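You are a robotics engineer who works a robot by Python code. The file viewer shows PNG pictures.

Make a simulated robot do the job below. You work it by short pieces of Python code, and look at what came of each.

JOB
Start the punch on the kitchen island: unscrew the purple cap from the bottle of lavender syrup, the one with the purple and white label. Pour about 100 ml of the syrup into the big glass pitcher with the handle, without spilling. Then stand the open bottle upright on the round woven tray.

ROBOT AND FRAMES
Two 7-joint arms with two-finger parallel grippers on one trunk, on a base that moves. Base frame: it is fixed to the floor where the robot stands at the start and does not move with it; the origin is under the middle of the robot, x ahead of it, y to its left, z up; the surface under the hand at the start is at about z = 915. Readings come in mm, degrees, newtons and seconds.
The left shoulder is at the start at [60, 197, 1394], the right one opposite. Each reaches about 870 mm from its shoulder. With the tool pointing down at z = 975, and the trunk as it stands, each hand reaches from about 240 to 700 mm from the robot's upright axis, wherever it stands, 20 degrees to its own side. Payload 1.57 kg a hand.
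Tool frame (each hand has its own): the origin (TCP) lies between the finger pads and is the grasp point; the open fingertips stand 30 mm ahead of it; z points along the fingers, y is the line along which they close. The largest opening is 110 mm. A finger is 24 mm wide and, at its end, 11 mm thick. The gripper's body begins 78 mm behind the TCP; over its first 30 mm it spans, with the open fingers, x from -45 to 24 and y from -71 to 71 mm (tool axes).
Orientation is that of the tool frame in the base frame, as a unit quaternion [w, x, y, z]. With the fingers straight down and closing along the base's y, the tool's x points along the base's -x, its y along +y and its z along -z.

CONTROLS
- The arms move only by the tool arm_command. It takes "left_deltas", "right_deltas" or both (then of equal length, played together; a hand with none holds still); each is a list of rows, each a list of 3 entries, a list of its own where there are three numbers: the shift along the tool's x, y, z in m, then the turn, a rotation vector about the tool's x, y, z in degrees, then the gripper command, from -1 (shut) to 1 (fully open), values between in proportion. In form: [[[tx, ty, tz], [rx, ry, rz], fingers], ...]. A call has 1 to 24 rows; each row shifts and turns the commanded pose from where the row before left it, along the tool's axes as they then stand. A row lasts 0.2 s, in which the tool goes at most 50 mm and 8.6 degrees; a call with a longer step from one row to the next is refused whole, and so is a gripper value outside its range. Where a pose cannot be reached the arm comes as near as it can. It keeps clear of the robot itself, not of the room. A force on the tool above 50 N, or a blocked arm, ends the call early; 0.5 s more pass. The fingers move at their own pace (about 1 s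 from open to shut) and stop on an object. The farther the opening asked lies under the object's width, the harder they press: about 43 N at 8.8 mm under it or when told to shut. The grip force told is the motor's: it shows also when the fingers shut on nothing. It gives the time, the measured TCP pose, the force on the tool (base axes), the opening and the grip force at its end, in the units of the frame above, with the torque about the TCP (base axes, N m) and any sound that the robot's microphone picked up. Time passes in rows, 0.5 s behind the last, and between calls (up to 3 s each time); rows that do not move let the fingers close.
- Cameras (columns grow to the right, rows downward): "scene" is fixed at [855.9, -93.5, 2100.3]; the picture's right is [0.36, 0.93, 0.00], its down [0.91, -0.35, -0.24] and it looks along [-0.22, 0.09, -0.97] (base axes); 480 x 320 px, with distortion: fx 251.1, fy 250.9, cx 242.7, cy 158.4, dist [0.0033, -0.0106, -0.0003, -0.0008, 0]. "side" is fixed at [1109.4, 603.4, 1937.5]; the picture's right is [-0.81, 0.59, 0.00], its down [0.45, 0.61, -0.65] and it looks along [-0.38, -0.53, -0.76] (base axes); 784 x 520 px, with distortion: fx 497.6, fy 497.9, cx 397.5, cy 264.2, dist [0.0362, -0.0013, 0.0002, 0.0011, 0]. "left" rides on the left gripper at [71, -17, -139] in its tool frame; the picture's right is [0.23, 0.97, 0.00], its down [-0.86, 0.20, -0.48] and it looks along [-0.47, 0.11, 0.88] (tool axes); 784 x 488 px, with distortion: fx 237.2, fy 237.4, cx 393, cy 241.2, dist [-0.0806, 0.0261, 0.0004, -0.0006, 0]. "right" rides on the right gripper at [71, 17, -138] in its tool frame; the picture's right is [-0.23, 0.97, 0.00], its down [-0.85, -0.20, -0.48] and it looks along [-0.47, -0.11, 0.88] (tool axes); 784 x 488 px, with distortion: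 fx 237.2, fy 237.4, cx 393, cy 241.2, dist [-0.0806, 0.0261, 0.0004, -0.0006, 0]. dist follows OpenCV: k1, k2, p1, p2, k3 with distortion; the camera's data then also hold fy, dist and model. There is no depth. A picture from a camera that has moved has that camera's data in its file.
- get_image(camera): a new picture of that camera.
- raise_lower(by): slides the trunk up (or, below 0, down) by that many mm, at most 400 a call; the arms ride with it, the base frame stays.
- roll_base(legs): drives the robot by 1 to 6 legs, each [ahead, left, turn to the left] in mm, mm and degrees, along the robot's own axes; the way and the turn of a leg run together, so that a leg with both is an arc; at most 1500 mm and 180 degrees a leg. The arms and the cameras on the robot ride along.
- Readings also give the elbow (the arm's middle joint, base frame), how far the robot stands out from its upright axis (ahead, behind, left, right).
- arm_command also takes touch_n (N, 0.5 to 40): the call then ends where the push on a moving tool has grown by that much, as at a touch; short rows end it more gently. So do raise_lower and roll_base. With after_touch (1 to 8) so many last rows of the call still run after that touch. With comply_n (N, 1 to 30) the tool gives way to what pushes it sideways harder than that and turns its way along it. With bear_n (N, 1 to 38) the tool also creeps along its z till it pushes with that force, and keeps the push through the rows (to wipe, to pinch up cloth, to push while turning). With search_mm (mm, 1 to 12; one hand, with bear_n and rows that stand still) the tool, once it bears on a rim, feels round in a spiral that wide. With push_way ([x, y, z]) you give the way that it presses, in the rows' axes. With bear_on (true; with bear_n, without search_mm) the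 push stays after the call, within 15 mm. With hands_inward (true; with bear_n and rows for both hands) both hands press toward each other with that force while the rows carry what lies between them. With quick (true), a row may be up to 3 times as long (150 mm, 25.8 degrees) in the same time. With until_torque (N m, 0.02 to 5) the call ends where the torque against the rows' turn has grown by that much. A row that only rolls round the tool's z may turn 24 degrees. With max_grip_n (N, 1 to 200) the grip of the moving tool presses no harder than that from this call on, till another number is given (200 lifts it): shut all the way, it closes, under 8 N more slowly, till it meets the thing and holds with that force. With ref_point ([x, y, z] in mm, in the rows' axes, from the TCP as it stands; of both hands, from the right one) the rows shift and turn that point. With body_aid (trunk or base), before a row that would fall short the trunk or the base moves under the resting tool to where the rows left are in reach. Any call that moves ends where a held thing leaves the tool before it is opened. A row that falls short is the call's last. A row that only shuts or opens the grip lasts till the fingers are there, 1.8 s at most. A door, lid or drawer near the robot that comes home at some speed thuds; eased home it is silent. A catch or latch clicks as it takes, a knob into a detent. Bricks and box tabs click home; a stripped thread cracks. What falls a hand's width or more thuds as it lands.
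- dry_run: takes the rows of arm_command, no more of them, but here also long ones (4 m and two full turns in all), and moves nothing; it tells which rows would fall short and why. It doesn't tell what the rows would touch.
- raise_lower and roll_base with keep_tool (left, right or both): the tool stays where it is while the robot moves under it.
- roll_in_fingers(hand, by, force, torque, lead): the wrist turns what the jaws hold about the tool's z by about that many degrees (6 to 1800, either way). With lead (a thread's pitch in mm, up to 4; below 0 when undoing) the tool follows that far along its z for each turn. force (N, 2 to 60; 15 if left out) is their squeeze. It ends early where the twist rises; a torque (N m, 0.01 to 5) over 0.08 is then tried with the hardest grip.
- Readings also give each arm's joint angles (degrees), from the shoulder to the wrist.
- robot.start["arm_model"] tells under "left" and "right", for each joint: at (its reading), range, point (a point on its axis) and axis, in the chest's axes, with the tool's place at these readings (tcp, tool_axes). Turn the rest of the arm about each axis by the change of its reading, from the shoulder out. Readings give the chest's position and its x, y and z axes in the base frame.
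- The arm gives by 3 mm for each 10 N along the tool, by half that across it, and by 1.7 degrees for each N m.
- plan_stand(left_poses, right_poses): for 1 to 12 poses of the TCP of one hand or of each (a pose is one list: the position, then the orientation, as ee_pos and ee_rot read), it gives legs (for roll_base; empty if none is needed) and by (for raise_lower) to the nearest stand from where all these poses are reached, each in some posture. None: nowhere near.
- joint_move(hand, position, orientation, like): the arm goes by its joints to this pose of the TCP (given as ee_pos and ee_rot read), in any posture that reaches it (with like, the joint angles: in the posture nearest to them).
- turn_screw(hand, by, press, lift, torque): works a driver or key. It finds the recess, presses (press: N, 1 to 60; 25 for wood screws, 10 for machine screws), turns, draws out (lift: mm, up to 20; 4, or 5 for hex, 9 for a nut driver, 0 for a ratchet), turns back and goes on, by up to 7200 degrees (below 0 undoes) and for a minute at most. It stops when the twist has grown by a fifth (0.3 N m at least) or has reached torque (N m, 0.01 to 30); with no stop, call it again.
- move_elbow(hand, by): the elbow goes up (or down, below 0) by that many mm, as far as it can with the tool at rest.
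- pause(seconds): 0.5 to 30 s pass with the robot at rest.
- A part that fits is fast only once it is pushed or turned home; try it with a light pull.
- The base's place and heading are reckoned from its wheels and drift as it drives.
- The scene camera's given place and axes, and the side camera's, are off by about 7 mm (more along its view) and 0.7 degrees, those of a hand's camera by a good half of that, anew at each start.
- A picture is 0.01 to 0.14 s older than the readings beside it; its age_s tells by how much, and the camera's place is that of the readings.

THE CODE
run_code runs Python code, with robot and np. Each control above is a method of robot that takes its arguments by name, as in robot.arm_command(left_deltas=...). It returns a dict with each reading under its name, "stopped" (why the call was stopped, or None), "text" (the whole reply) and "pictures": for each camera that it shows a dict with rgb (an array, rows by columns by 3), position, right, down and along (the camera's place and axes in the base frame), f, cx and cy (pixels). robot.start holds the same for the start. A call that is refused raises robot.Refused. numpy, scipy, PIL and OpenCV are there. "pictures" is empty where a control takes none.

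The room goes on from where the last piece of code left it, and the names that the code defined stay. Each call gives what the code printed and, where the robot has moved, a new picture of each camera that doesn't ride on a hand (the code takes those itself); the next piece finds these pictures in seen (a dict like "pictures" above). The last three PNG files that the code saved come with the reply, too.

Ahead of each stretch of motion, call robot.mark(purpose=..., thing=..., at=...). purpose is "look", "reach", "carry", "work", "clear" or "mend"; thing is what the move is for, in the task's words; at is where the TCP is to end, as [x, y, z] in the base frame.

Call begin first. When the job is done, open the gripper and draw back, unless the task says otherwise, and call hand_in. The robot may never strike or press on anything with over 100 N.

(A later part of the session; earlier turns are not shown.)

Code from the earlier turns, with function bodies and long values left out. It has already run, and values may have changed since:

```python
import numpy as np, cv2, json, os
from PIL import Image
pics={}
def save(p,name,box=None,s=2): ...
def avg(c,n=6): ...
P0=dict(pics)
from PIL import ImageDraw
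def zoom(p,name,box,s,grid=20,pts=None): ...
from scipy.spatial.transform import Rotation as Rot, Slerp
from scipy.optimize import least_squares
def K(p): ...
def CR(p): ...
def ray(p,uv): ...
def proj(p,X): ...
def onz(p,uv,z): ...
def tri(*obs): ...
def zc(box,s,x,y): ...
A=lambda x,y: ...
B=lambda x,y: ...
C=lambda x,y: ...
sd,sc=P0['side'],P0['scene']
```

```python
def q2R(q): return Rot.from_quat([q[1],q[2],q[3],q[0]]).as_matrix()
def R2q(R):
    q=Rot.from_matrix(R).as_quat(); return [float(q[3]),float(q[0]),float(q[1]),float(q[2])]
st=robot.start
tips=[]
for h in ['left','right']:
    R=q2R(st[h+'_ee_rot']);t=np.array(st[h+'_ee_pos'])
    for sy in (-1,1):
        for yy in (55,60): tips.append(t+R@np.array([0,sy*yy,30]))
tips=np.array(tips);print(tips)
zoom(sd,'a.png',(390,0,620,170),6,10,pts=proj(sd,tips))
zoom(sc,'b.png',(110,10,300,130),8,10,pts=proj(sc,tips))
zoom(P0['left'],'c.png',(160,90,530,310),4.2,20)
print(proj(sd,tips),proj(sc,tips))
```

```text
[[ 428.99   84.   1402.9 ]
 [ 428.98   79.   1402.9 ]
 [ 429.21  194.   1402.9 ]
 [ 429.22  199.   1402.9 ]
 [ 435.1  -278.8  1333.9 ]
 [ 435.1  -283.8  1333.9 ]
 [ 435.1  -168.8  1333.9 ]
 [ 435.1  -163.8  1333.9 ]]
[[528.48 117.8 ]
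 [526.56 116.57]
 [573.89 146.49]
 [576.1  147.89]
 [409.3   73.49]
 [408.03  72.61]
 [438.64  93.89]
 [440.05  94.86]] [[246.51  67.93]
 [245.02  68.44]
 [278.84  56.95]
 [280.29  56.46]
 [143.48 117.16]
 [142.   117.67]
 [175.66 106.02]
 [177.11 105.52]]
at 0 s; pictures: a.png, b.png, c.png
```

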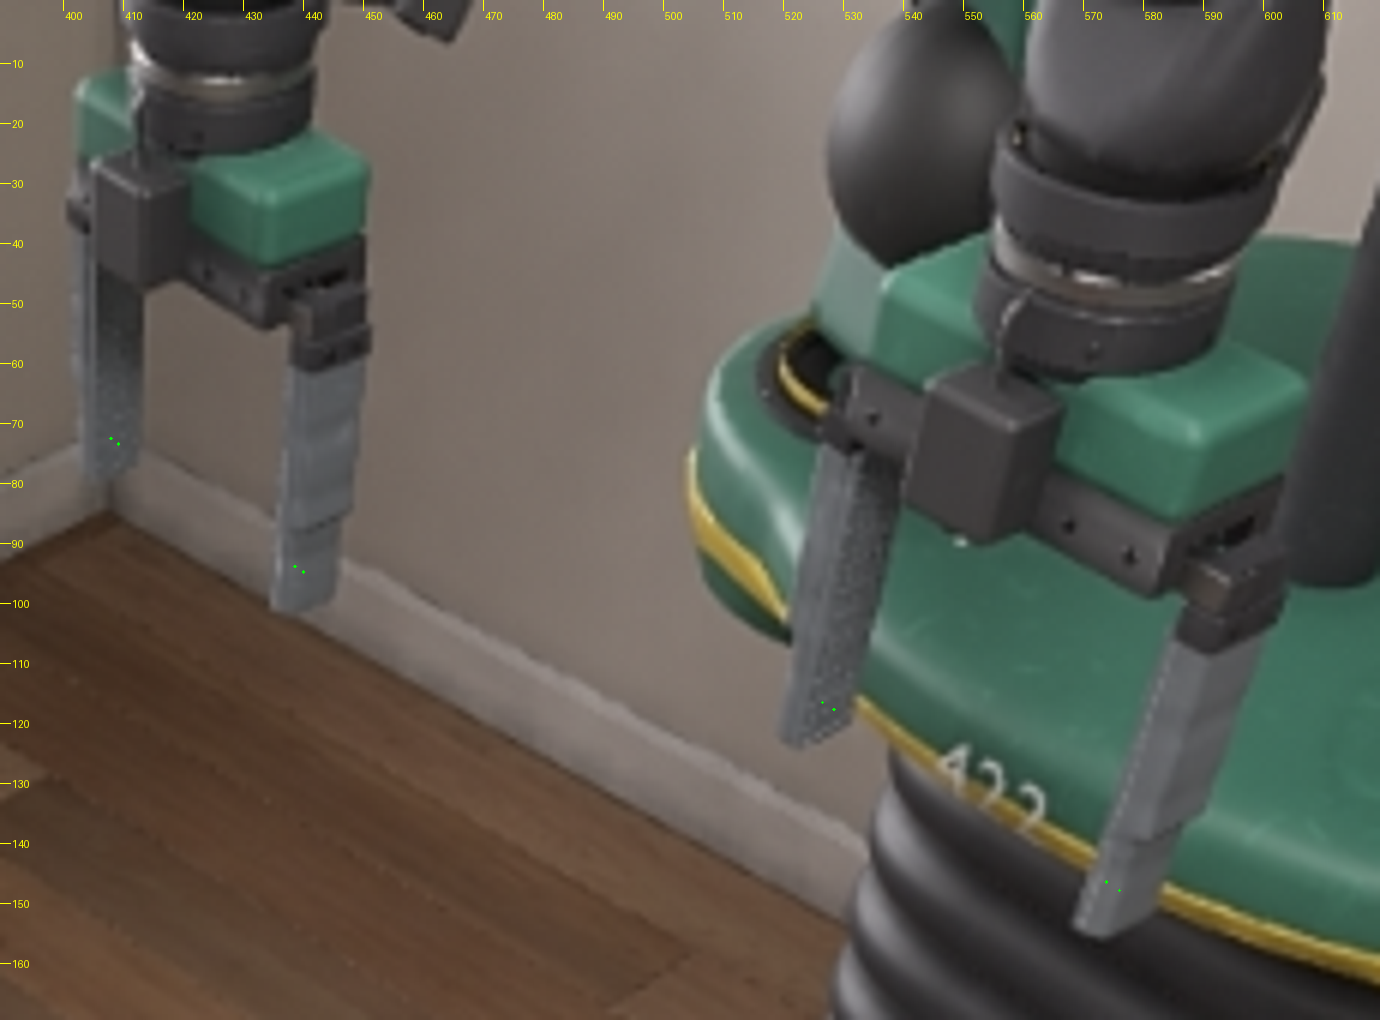

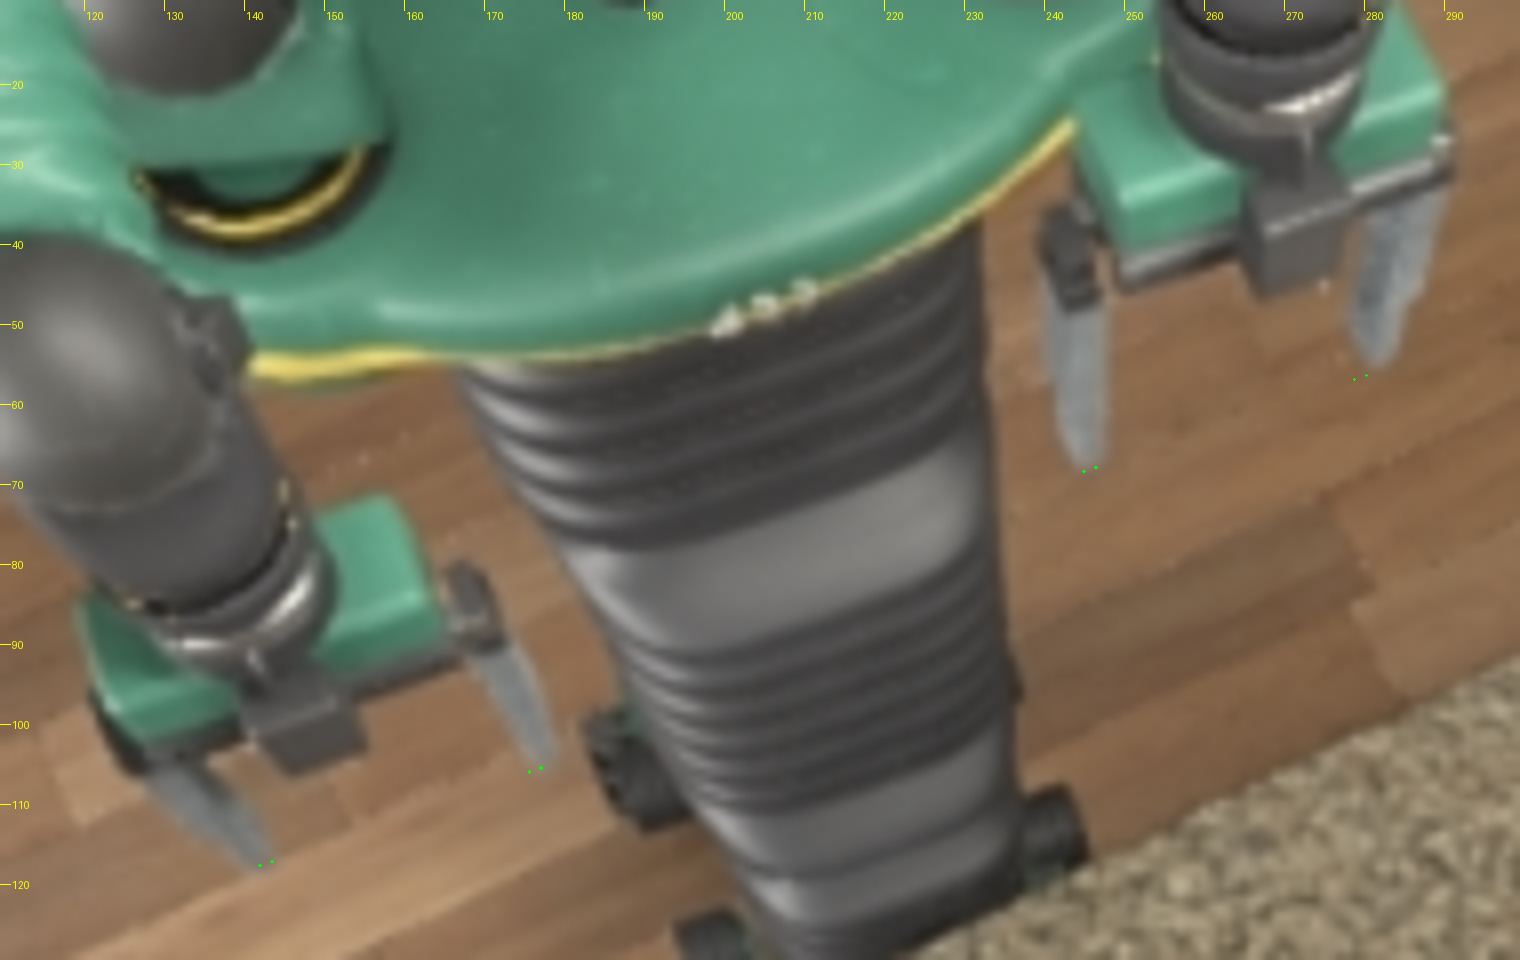

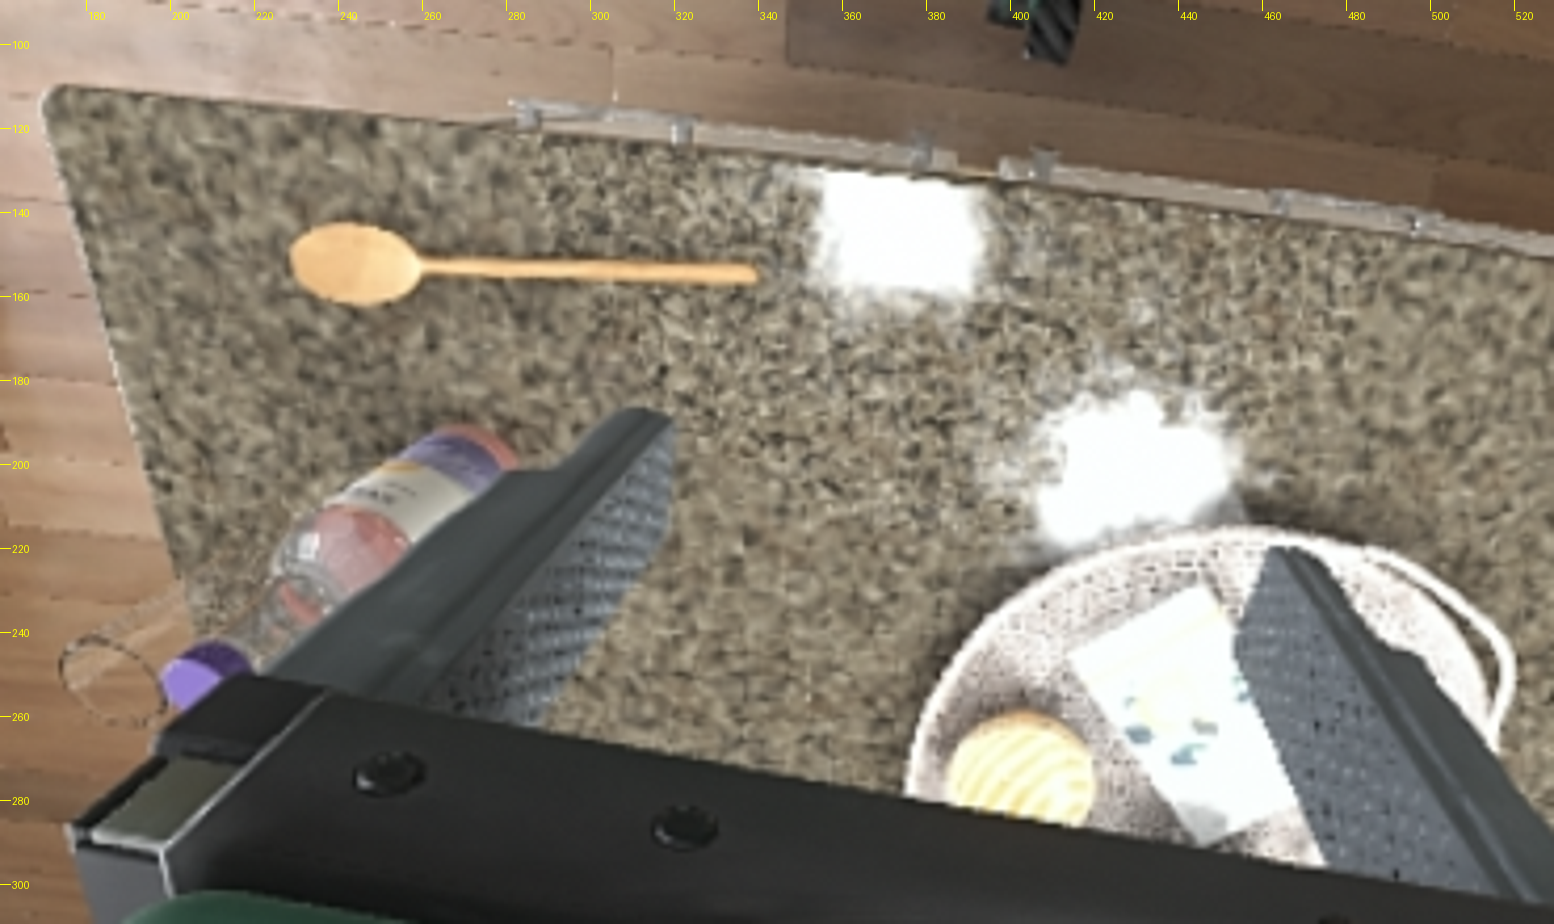

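```python
zoom(P0['right'],'a.png',(300,130,520,300),7,10)
zoom(sd,'b.png',(330,165,480,290),8,10)
zoom(sc,'c.png',(140,120,250,200),12,10)
```

```text
at 0 s; pictures: a.png, b.png, c.png
```

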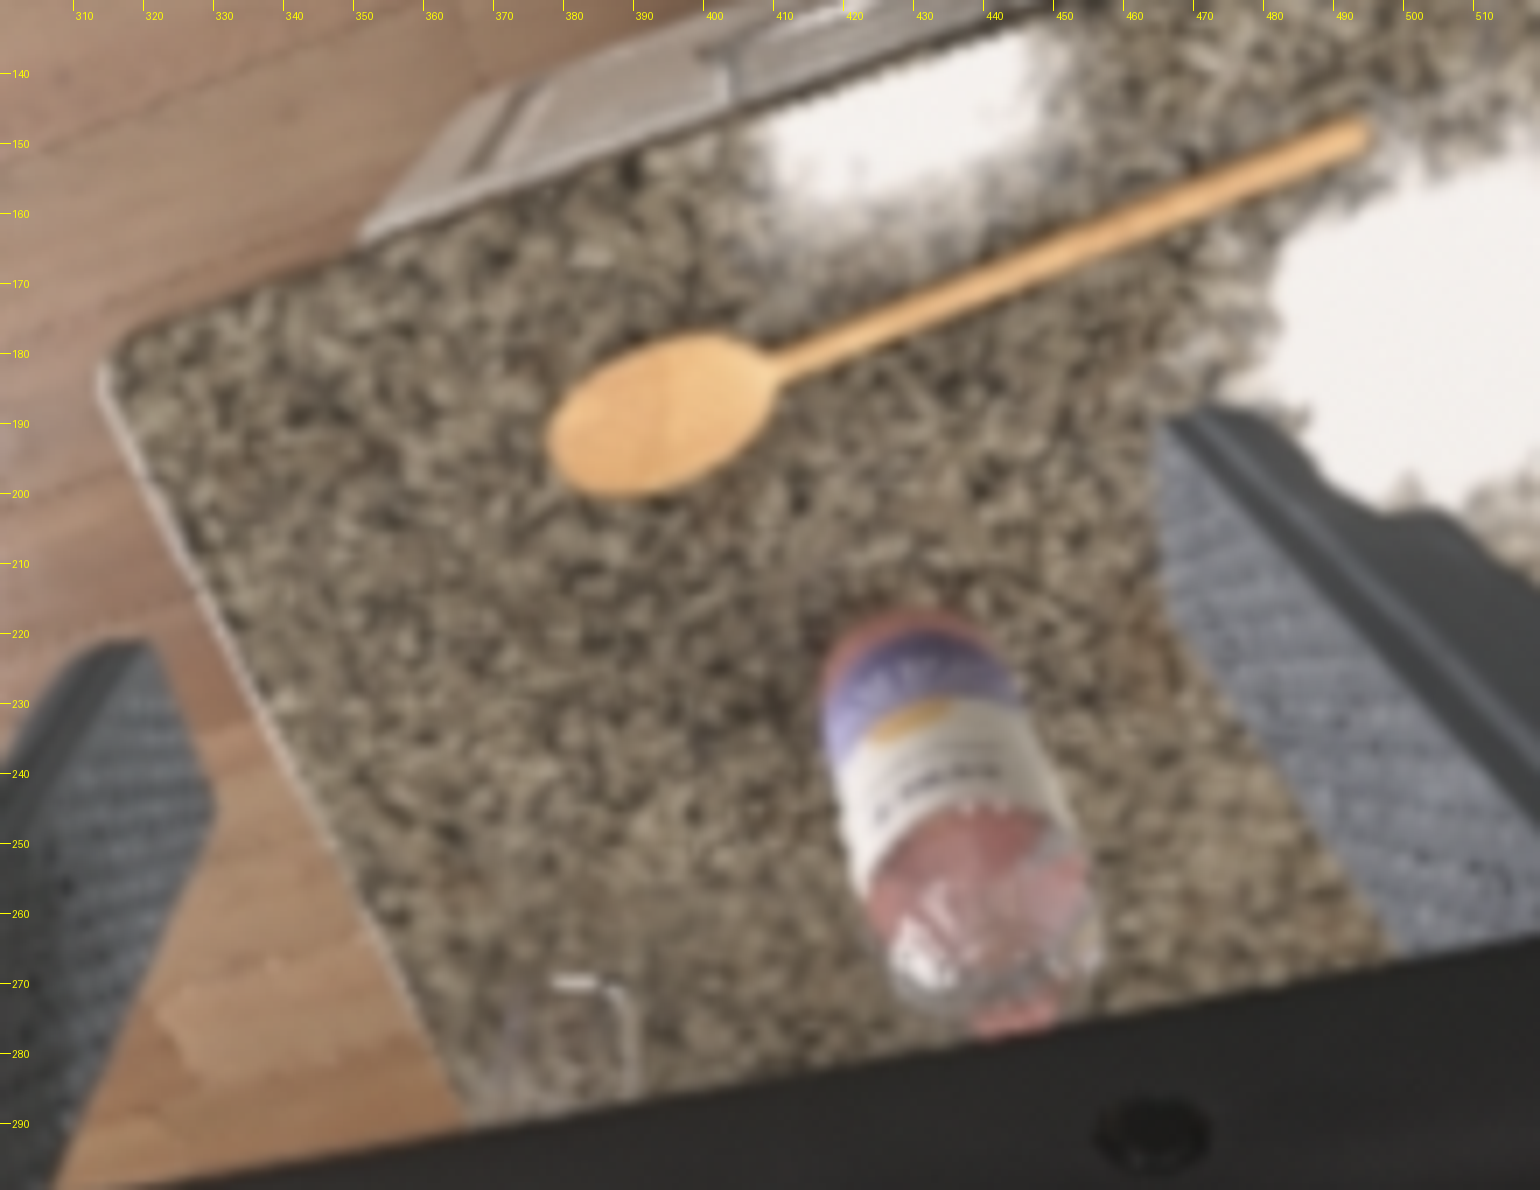

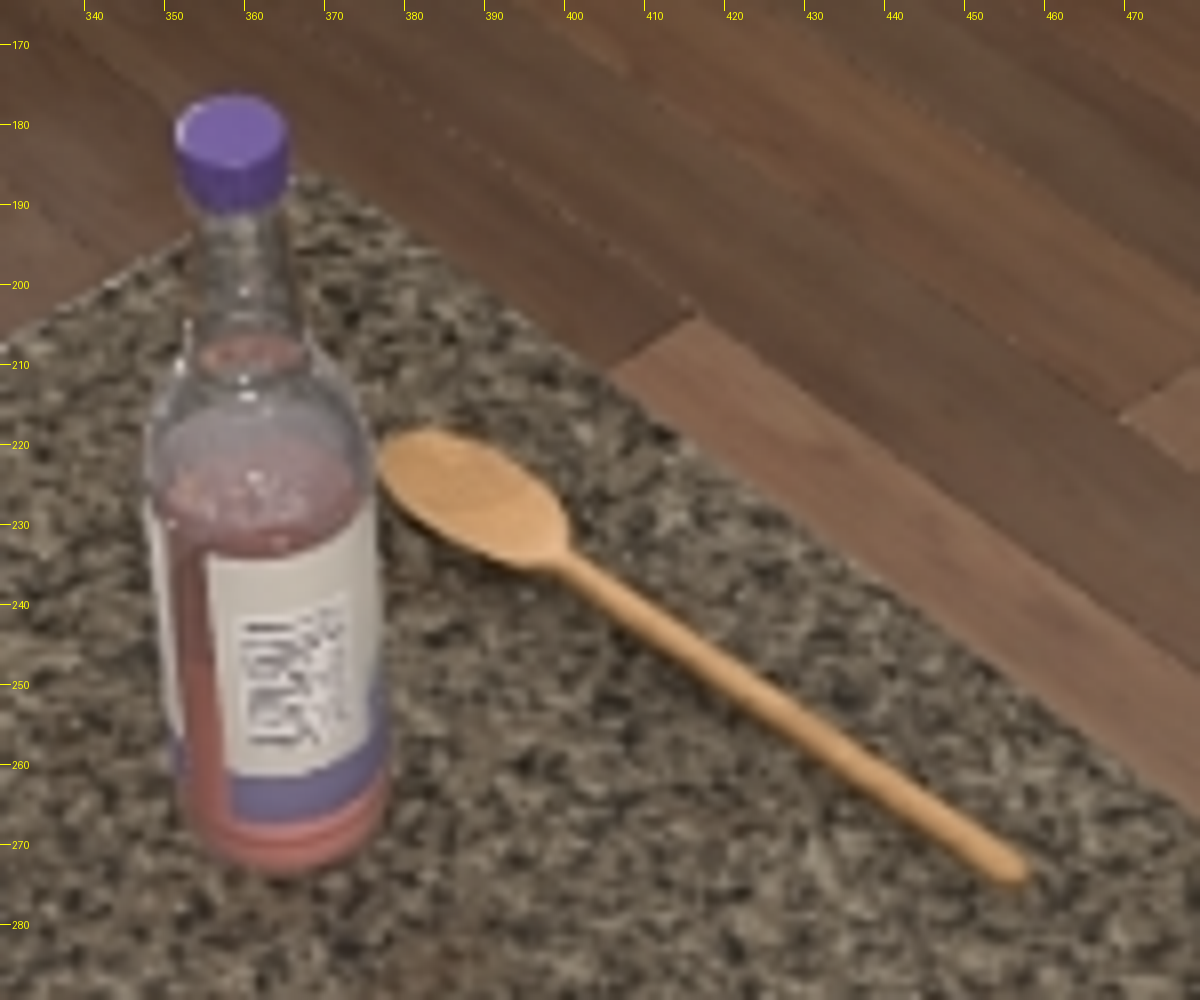

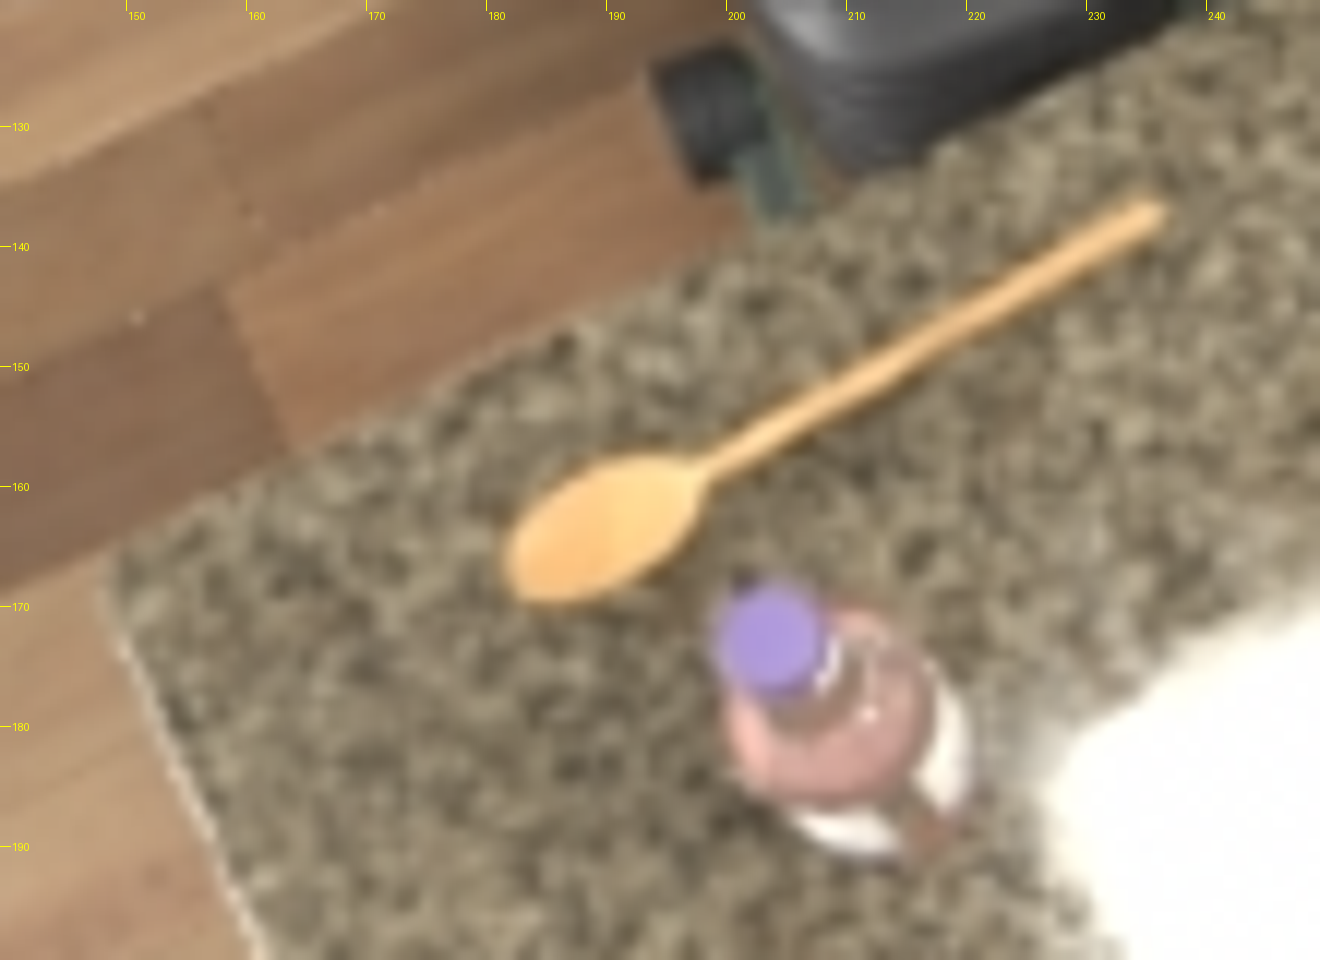

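```python
lf,rt=P0['left'],P0['right']
Z=lambda b,s:(lambda x,y: zc(b,s,x,y))
sdT=Z((330,340),5); scT=Z((280,100),8); rtT=Z((540,120),6); sdF=Z((390,0),6); scF=Z((110,10),8); lfA=Z((160,90),4.2)
rtS=Z((300,130),7); sdS=Z((330,165),8); scS=Z((140,120),12)
OBS=[]  # (name, cam, pic, uv, sigma)
def ob(name,sig=0.5,**kw):
    for c,uv in kw.items(): OBS.append((name,c,P0[c],np.array(uv),sig))
ob('cap',side=A(351,147),scene=C(239,162)); ob('cap',0.8,left=lfA(193,685))
ob('teal',side=B(120,355),scene=C(305,967))
ob('jig',side=B(902,559),scene=C(431,432))
ob('g1',0.8,side=B(702,143),scene=C(72,513),left=lfA(113,682))
ob('g2',0.8,side=B(493,278),scene=C(166,688))
ob('spend',side=sdS(1024,875),scene=scS(1163,210),left=lfA(757,274),right=rtS(1368,131))
ob('spneck',0.7,side=sdS(562,558),scene=scS(705,473),left=lfA(422,265),right=rtS(775,372))
ob('spmid',0.7,side=sdS(473,498),scene=scS(605,529),left=lfA(356,264),right=rtS(662,415))
ob('corner',1.0,side=sdS(316,167),scene=scS(85,555),left=lfA(38,84),right=rtS(82,352))
ob('n1',side=sdT(660,236),scene=scT(186,457),left=lfA(1069,653),right=rtT(337,559))
ob('n2',side=sdT(914,264),left=lfA(1203,585),right=rtT(562,347))
ob('n3',side=sdT(921,799),right=rtT(832,598))
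ob('leaf1',side=sdT(674,424),scene=scT(339,493),left=lfA(1139,735),right=rtT(477,636))
ob('leaf2',side=sdT(879,488),scene=scT(406,375),right=rtT(664,505))
ob('leaf3',side=sdT(785,495),scene=scT(407,436),left=lfA(1205,726),right=rtT(598,581))
ob('lemon',side=sdT(659,577),scene=scT(580,540),right=rtT(825,883))
ob('gcap',side=sdT(1075,828),scene=scT(1090,359))
ob('bowl',0.8,side=sdT(468,305),scene=scT(260,607))
ob('t1',1,side=sdF(815,730),scene=scF(1082,456))
ob('t2',1,side=sdF(1117,921),scene=scF(1378,353))
ob('t3',1,side=sdF(108,470),scene=scF(262,858))
ob('t4',1,side=sdF(303,601),scene=scF(545,756))
PRI={'t1':([429,78.5,1402.9],1.2),'t2':([429.2,199.5,1402.9],1.2),'t3':([435.1,-284.3,1333.9],1.2),'t4':([435.1,-163.3,1333.9],1.2)}
PRZ={'corner':(915,2),'spend':(921,3)}
CAMS=['scene','side','left','right']
CORR={c:np.zeros(6) for c in CAMS}
def fix(p,c,k=None):
    k=CORR[c] if k is None else k
    R=CR(p); q=dict(p); q['position']=np.array(p['position'])+R.T@k[:3]
    R2=Rot.from_rotvec(np.radians(k[3:])).as_matrix()@R
    q['right'],q['down'],q['along']=R2; return q
def BA(verbose=True):
    names=sorted(set(o[0] for o in OBS))
    X0=[]
    for n in names:
        oo=[(fix(o[2],o[1]),o[3]) for o in OBS if o[0]==n]
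        X0.append(PRI[n][0] if n in PRI else tri(*oo)[0])
    x0=np.concatenate([CORR[c] for c in CAMS]+X0)
    def f(x):
        k={c:x[6*i:6*i+6] for i,c in enumerate(CAMS)}; X=dict(zip(names,x[24:].reshape(-1,3))); r=[]
        for n,c,p,uv,s in OBS: r+=list((proj(fix(p,c,k[c]),X[n])[0]-uv)/s)
        for c in CAMS:
            m=1 if c in('scene','side') else .55
            r+=list(k[c]/(np.array([4,4,7,.45,.45,.45])*m))
        for n,(v,s) in PRI.items():
            if n in X: r+=list((X[n]-v)/s)
        for n,(v,s) in PRZ.items(): r.append((X[n][2]-v)/s)
        return np.array(r)
    so=least_squares(f,x0,loss='soft_l1',f_scale=1.5)
    for i,c in enumerate(CAMS): CORR[c]=so.x[6*i:6*i+6]
    X=dict(zip(names,so.x[24:].reshape(-1,3)))
    if verbose:
        print(CORR)
        for n in names: print(n,X[n])
        r=f(so.x)
        for i,o in enumerate(OBS):
            if np.abs(r[2*i:2*i+2]).max()>1.5: print('res',o[0],o[1],r[2*i:2*i+2]*o[4])
    return X
XX=BA()
```

```text
{'scene': array([ 0.53,  0.85,  7.26,  0.38,  0.38, -0.47]), 'side': array([ 0.48, -1.67, -1.67, -0.43,  0.02, -0.12]), 'left': array([ 1.56, -0.02, -3.12,  0.01, -0.03, -0.26]), 'right': array([-0.07,  0.11,  0.53, -0.02, -0.15,  0.28])}
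bowl [793.04 256.83 974.07]
cap [ 655.64 -172.83 1204.1 ]
corner [ 460.72 -438.99  914.14]
g1 [ 779.91 -339.08 1062.39]
g2 [ 886.97 -322.54 1056.71]
gcap [ 842.22  558.67 1242.25]
jig [ 807.58 -137.04  998.16]
leaf1 [746.97 337.33 944.65]
leaf2 [697.38 405.55 944.  ]
leaf3 [729.87 385.94 944.42]
lemon [ 826.38  404.65 1050.47]
n1 [693.99 267.85 939.3 ]
n2 [615.52 343.69 942.92]
n3 [765.83 498.95 939.84]
spend [480.95   9.15 923.  ]
spmid [ 525.92 -243.03  924.64]
spneck [ 518.5  -200.27  924.97]
t1 [ 429.09   78.05 1402.83]
t2 [ 429.33  199.68 1402.74]
t3 [ 435.19 -284.33 1333.85]
t4 [ 435.   -163.35 1334.04]
teal [1034.87 -282.92 1136.16]
res leaf3 scene [-0.8   0.19]
at 0 s; pictures: none, as the robot has not moved
```

```python
F={c:fix(P0[c],c) for c in CAMS}
def circ(c,r,z,n=36):
    a=np.linspace(0,2*np.pi,n,endpoint=False); return np.c_[c[0]+r*np.cos(a),c[1]+r*np.sin(a),np.full(n,z)]
bc=XX['cap'][:2]
pts=np.vstack([circ(bc,16.5,1204),circ(bc,16.5,1186),circ(bc,35.5,915),circ(bc,35.5,1060)])
zoom(F['side'],'a.png',(320,165,410,285),10,10,pts=proj(F['side'],pts))
zoom(F['right'],'b.png',(400,200,480,290),12,10,pts=proj(F['right'],pts))
print('pitcher',tri((F['side'],B(514,598)),(F['scene'],C(580,686))))
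print('spout',tri((F['side'],B(498,469)),(F['scene'],C(469,700))))
print('g3',tri((F['side'],B(690,372)),(F['scene'],C(311,552))))
def topmap(p,z,name,xr=(400,1200),yr=(-480,720),s=1.2,pts=None):
    xs=np.arange(xr[0],xr[1],1/s);ys=np.arange(yr[0],yr[1],1/s)
    Xg,Yg=np.meshgrid(xs,ys,indexing='ij');uv=proj(p,np.c_[Xg.ravel(),Yg.ravel(),np.full(Xg.size,z)]).reshape(*Xg.shape,2).astype(np.float32)
    im=Image.fromarray(cv2.remap(p['rgb'],uv[...,0],uv[...,1],cv2.INTER_CUBIC));d=ImageDraw.Draw(im)
    g=100 if s<2 else 50
    for x in range(int(np.ceil(xr[0]/g))*g,xr[1],g):
        for y in range(int(np.ceil(yr[0]/g))*g,yr[1],g):
            a,b=(y-yr[0])*s,(x-xr[0])*s; d.line([a-4,b,a+4,b],fill='red');d.line([a,b-4,a,b+4],fill='red');d.text((a+3,b+2),f'{x},{y}',fill='cyan')
    if pts is not None:
        for q in pts:
            a,b=(q[1]-yr[0])*s,(q[0]-xr[0])*s; d.ellipse([a-1,b-1,a+1,b+1],fill=(0,255,0))
    im.save(name)
topmap(F['scene'],920,'c.png')
```

```text
pitcher (array([ 964.64, -106.12, 1119.51]), array([0.63, 0.63]))
spout (array([ 946.65, -161.58, 1124.36]), array([2.24, 2.24]))
g3 (array([ 847.81, -221.34, 1062.21]), array([0.32, 0.32]))
at 0 s; pictures: a.png, b.png, c.png
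```

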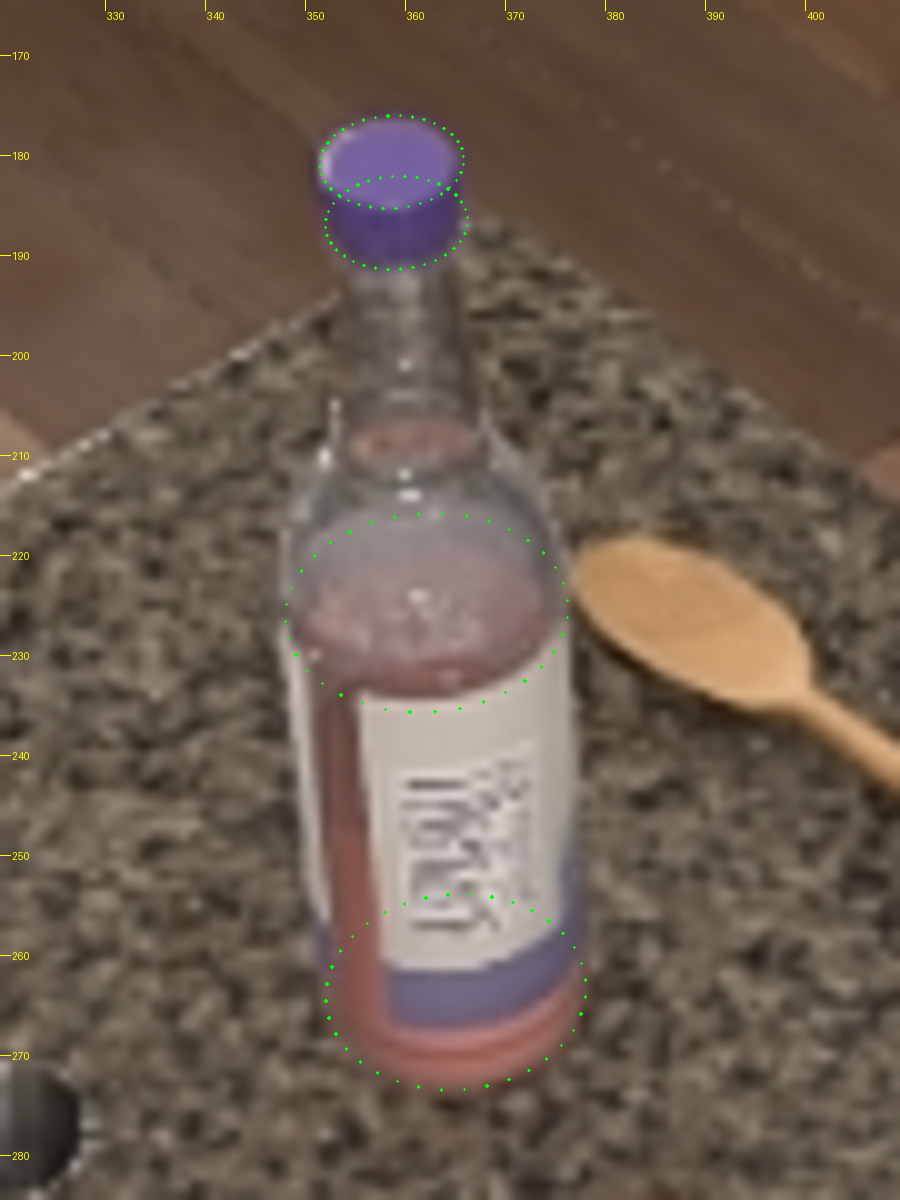

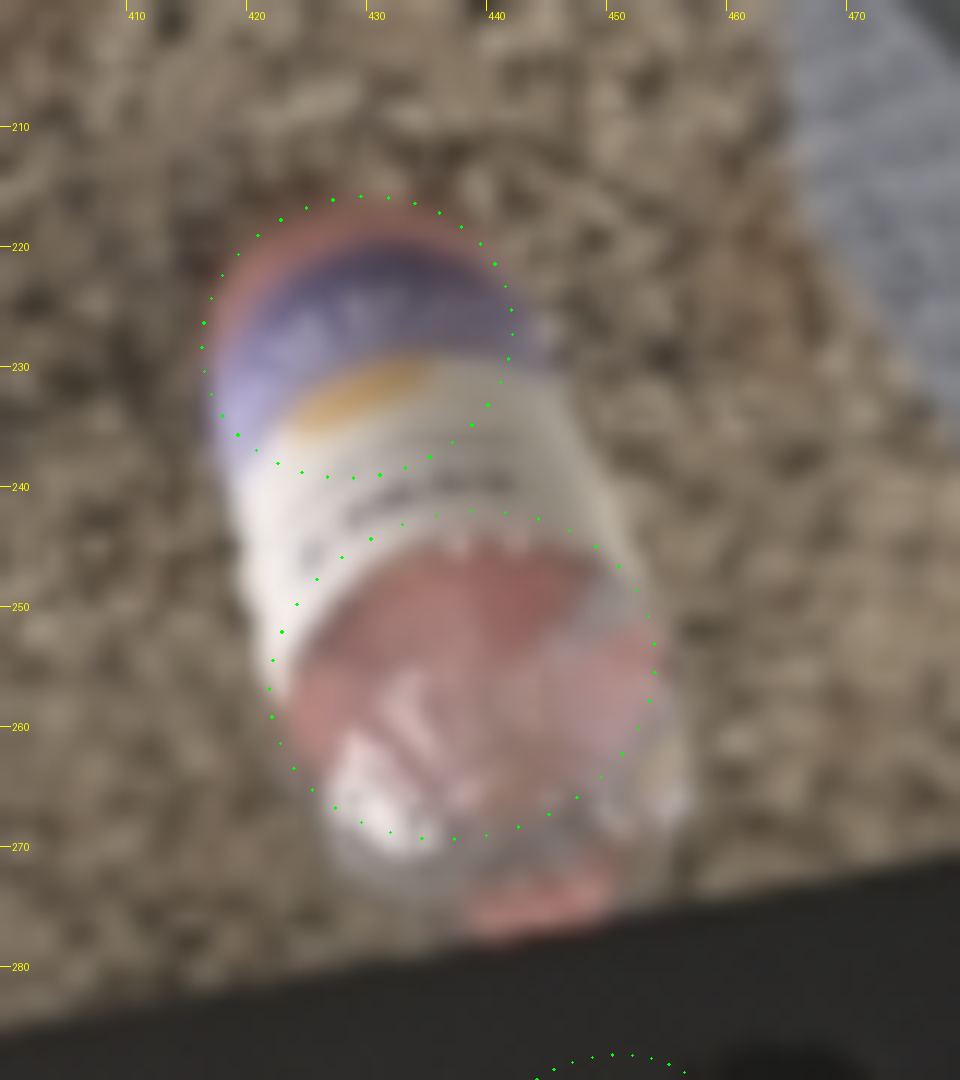

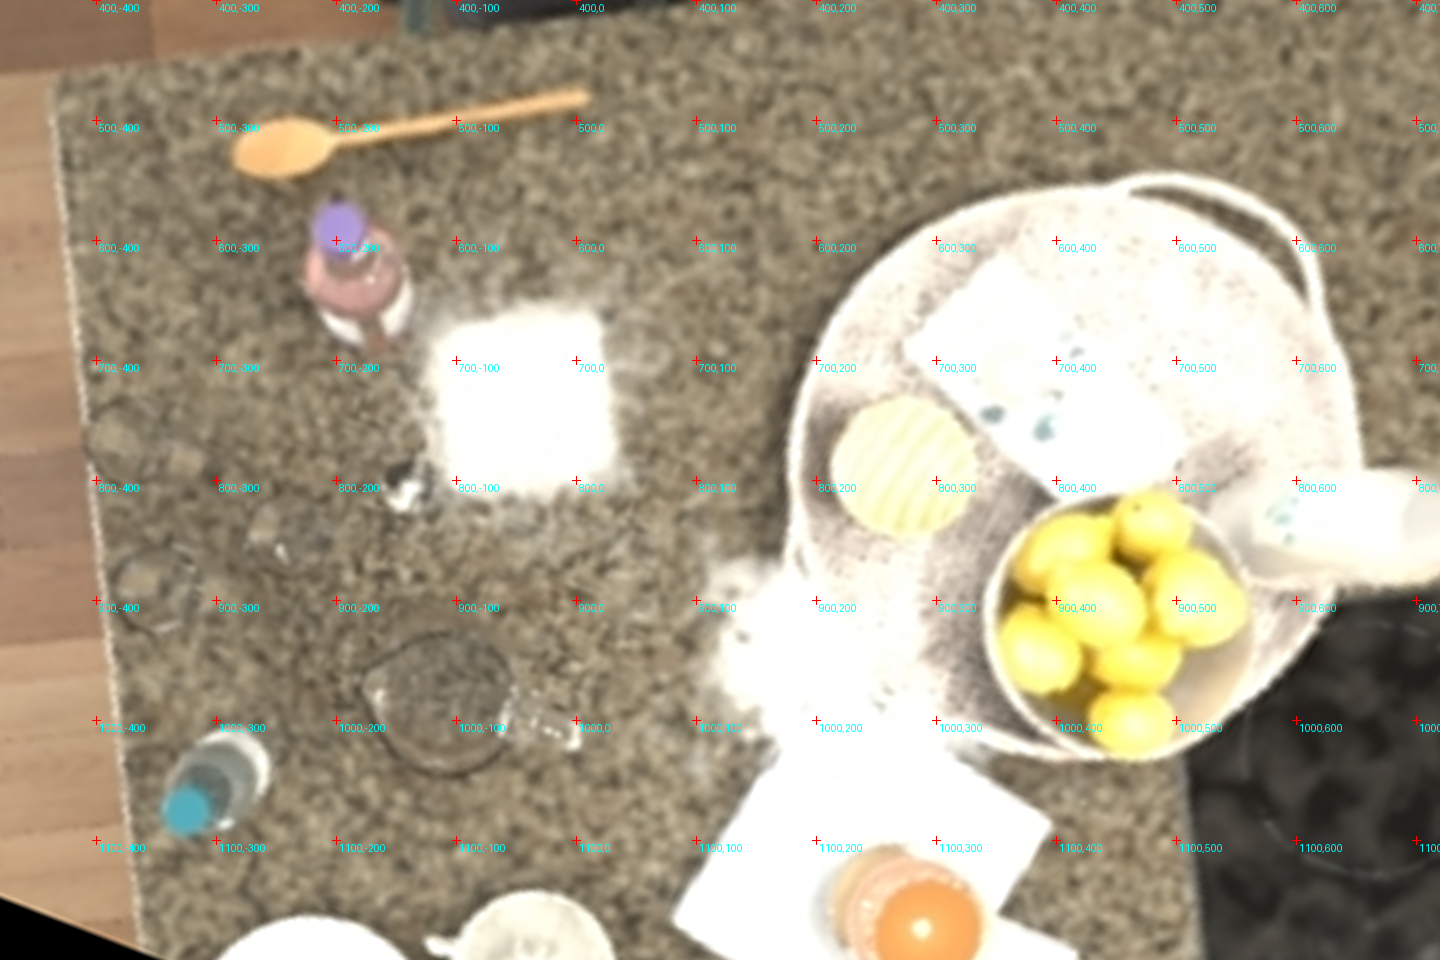

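```python
def fitcircle(obs,x0):
    def f(x):
        r=[]
        for p,uv in obs:
            q=onz(p,uv,x[2]); r.append(np.hypot(q[0]-x[0],q[1]-x[1])-x[3])
        return r
    s=least_squares(f,x0); return s.x,np.round(s.fun,1)
rim=[(F['side'],sdT(*q)) for q in [(650,101),(800,120),(950,185),(1080,283),(480,125),(350,192),(1230,480),(1290,660),(170,385),(115,560)]]
rim+=[(F['scene'],scT(*q)) for q in [(85,500),(110,365),(240,220),(470,158),(770,305),(880,600),(835,755)]]
rim+=[(F['right'],rtT(*q)) for q in [(140,705),(220,560),(330,430),(480,312),(700,210),(1100,192),(1235,280)]]
rim+=[(F['left'],lfA(*q)) for q in [(912,760),(950,660),(1060,572),(1200,533),(1300,536)]]
print('tray rim',fitcircle(rim,[795,405,970,220]))
pr=[(F['side'],B(*q)) for q in [(371,620),(385,665),(430,700),(490,710),(560,694),(620,655),(655,600),(650,545),(385,568)]]
pr+=[(F['scene'],C(*q)) for q in [(580,786),(630,773),(665,730),(530,772),(575,585),(625,595),(525,608)]]
print('pitcher rim',fitcircle(pr,[965,-106,1120,48]))
# tray handle: curve from two views
hs=[sdT(*q) for q in [(1160,345),(1230,377),(1280,430),(1320,510),(1355,600),(1368,680),(1350,765),(1310,850)]]
hr=np.array([rtT(*q) for q in [(880,168),(960,145),(1060,136),(1200,136),(1320,148),(1385,175),(1395,215),(1360,270),(1315,330),(1300,400),(1262,480)]])
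hrr=np.vstack([np.linspace(hr[i],hr[i+1],20) for i in range(len(hr)-1)])
hc=np.array([scT(*q) for q in [(355,160),(400,128),(460,113),(520,114),(580,125),(630,148),(660,190),(690,225)]]); hcc=np.vstack([np.linspace(hc[i],hc[i+1],20) for i in range(len(hc)-1)])
for u in hs:
    best=min((np.linalg.norm(hrr-proj(F['right'],onz(F['side'],u,z)),axis=1).min()**2+np.linalg.norm(hcc-proj(F['scene'],onz(F['side'],u,z)),axis=1).min()**2,z) for z in range(940,1060))
    print('handle',onz(F['side'],u,best[1]),round(best[0],2))
# box on gripper
for nm,a,b in [('box low corner',sdF(983,545),scF(1338,272)),('box top corner',sdF(1003,420),scF(1348,203)),('box low c2',sdF(903,495),scF(1262,298))]:
    X,e=tri((F['side'],a),(F['scene'],b)); print(nm,q2R(st['left_ee_rot']).T@(X-st['left_ee_pos']),e)
# base wheels
for nm,a,b in [('FR wheel',(676/2,174/2),(778/2,199/2)),('FL wheel',(820/2,210/2),(932/2,162/2)),('front',(752/2,171/2),(868/2,153/2))]:
    print(nm,tri((F['left'],a),(F['right'],b)),onz(F['left'],a,70),onz(F['right'],b,70))
print('edge',[onz(F['left'],lfA(*q),915) for q in [(300,108),(800,163),(1200,212),(1540,258)]])
print('cab',[onz(F['right'],rtS(*q),100) for q in [(480,95),(700,10)]],[onz(F['left'],lfA(*q),100) for q in [(800,132),(1200,183)]])
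```

```text
tray rim (array([795.13, 402.66, 948.68, 229.42]), array([ 0.2,  1.3, -0.3, -1.2,  0.3, -2.3, -0.7, -1.8, -0.3, -1.6, -1.4,  1.6, -2. , -0.6, -0.8,  1.2,  1.4, -1.7, -2.7, -1.3, -0.2,  0.4,  0.6,  0.5,  0.7,
        5.5,  2.9,  0.7,  1.9]))
pitcher rim (array([ 964.16, -105.36, 1121.8 ,   49.64]), array([-0. ,  0.3,  0.8,  0.7, -0.4, -1. , -0.8, -1.1,  0.4, -0.7, -0.3, -1.1,  0.4,  1.4,  1.9, -0.6]))
handle [563.96 432.22 954.  ] 0.08
handle [560.39 460.7  970.  ] 0.03
handle [567.23 488.18 980.  ] 0.09
handle [577.27 517.59 975.  ] 0.07
handle [598.93 548.11 984.  ] 0.07
handle [613.37 569.13 974.  ] 0.05
handle [638.98 584.29 966.  ] 0.11
handle [671.6  594.48 961.  ] 0.07
box low corner [-39.54  12.15 -81.06] [1.38 1.38]
box top corner [ -41.49    9.99 -115.99] [1.7 1.7]
box low c2 [-41.12 -16.01 -83.5 ] [1.46 1.46]
FR wheel (array([ 282.6 , -213.09,   -2.97]), array([0.56, 0.56])) [ 286.56 -197.52   70.  ] [ 285.93 -212.85   70.  ]
FL wheel (array([283.91, 211.97,  14.08]), array([0.3, 0.3])) [286.81 208.78  70.  ] [286.56 196.18  70.  ]
front (array([245.02,  14.44, 199.46]), array([0.63, 0.63])) [235.19   4.26  70.  ] [232.68  36.53  70.  ]
edge [array([ 442.15, -278.75,  915.  ]), array([411.5 ,  24.52, 915.  ]), array([383.91, 270.44, 915.  ]), array([356.64, 493.6 , 915.  ])]
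cab [array([ 471.49, -375.4 ,  100.  ]), array([ 448.85, -191.9 ,  100.  ])] [array([ 440.88, -102.94,  100.  ]), array([381.64, 441.24, 100.  ])]
at 0 s; pictures: none, as the robot has not moved
```

```python
AM=st['arm_model']
def fk(h,q,chest=None):
    m=AM[h]; R=np.eye(3); t=np.zeros(3); pts=[]
    for i in range(7):
        a=np.array(m['axis'][i]);a=a/np.linalg.norm(a);p=np.array(m['point'][i])
        pts.append(R@p+t)
        Ri=Rot.from_rotvec(a*np.radians(q[i]-m['at'][i])).as_matrix()
        t=t+R@(p-Ri@p); R=R@Ri
    P=R@np.array(m['tcp'])+t; T=R@np.array(m['tool_axes']).T; pts=np.array(pts)
    if chest is not None:
        c,Rc=chest; return Rc@P+c,Rc@T,pts@Rc.T+c
    return P,T,pts
def Rz(a): return Rot.from_euler('z',a,degrees=True).as_matrix()
def Ry(a): return Rot.from_euler('y',a,degrees=True).as_matrix()
def Rx(a): return Rot.from_euler('x',a,degrees=True).as_matrix()
def ik(h,P,T,q0,chest,w=0.02):
    rg=np.array(AM[h]['range']);q0=np.clip(q0,rg[:,0]+1e-3,rg[:,1]-1e-3)
    def f(q):
        p,t,_=fk(h,q,chest); return np.r_[p-P,np.degrees(Rot.from_matrix(t@T.T).as_rotvec())*4,w*(q-q0)]
    s=least_squares(f,q0,bounds=(rg[:,0],rg[:,1]),max_nfev=60); return s.x,np.linalg.norm(s.fun[:6])
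RUP=np.array([[0,0,1],[0,-1,0],[1,0,0.]]).T   # tool x up, z ahead
RDN=np.array([[0,0,-1],[0,1,0],[1,0,0.]]).T
RD=np.diag([-1.,1,-1])
def side(yaw,pitch=0,up=True): return Rz(yaw)@Ry(pitch)@(RUP if up else RDN)
def rows_from(P,R,poses,g):
    out=[]
    for i,(p,r) in enumerate(poses):
        gi=g[i] if hasattr(g,'__len__') else g
        out.append([[float(v) for v in R.T@(p-P)/1000],[float(v) for v in np.degrees(Rot.from_matrix(R.T@r).as_rotvec())],float(gi)]);P,R=p,r
    return out
def pose(P,R): return [float(v) for v in P]+R2q(R)
GZ=1040; L=1201-GZ
def pourpose(lip,yaw,tilt,pitch,up=True):
    Rb=Rz(yaw)@Rx(tilt)
    return np.array(lip)-Rb@np.array([0,0,L]), Rb@Ry(pitch)@(RUP if up else RDN)
for up in (True,False):
    lp=[pose([655.6,-172.8,GZ],side(-35,8,up)),pose(*pourpose([960,-90,1160],10,85,8,up)),pose(*pourpose([955,-60,1200],10,55,8,up)),pose([691,506,GZ+8],side(35,8,up))]
    rp=[pose([655.6,-172.8,1218],RD),pose([655.6,-172.8,1260],RD),pose([600,-340,945],RD)]
    print(robot.plan_stand(left_poses=lp,right_poses=rp)['text'])
rng=np.random.default_rng(0)
ch=(np.array([78,-60,1312.]),Rz(-6.3))
for up in (True,False):
    print('up',up)
    for k in range(8):
        q0=np.array([rng.uniform(-40,40),50,rng.uniform(-80,80),60,rng.uniform(-150,150),rng.uniform(-60,60),rng.uniform(-150,150)])
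        q,e=ik('left',np.array([655.6,-172.8,GZ]),side(-35,8,up),q0,ch)
        print(q.round(0),round(e,1),fk('left',q,ch)[2][3].round(0))
```

```text
legs: [[150.0, -75.0, 0.0]]
by: -100.0
legs: [[150.0, -75.0, 0.0]]
by: -100.0
up True
[ -72.   95.  -50.  109. -157.   73.   56.] 0.0 [ 247. -165. 1262.]
[ 21.  89.  44. 109. 151.  66. -46.] 0.2 [ 464.  187. 1292.]
[-14.  71.   9. 109. -11. -80. 172.] 0.0 [ 442.   20. 1380.]
[ 53. 144.  78. 109. -25. -33.  60.] 0.0 [ 302.  234. 1056.]
[ -4.  74.  19. 109. 164.  78. -18.] 0.1 [ 457.   64. 1369.]
[ -1.  75.  22. 109. 162.  77. -21.] 0.0 [ 461.   78. 1364.]
[ -61.   84.  -39.  109. -164.   78.   40.] 0.0 [ 299. -148. 1316.]
[  1.  75.  24. 109. 161.  76. -23.] 0.0 [ 463.   88. 1360.]
up False
[-16.  71.   6. 109. -10. -81.  -6.] 0.0 [ 437.   10. 1381.]
[-56.  81. -34. 109.  13. -79.  34.] 0.0 [ 321. -135. 1334.]
[-26.  71.  -3. 109.  -5. -82.   3.] 0.0 [ 417.  -30. 1382.]
[  2.  76.  25. 109. -19. -76. -24.] 0.0 [ 464.   94. 1357.]
[ -78.  104.  -57.  109. -153.   68. -114.] 0.0 [ 216. -163. 1221.]
[ -21.   70.   -5.  108.  164.   80. -172.] 27.9 [ 428.   -9. 1385.]
[ 19.  87.  42. 109. -28. -68. -44.] 0.0 [ 466.  176. 1302.]
[ -21.   70.   -5.  108.  164.   80. -172.] 27.9 [ 428.   -9. 1385.]
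at 0 s; pictures: scene, side
```

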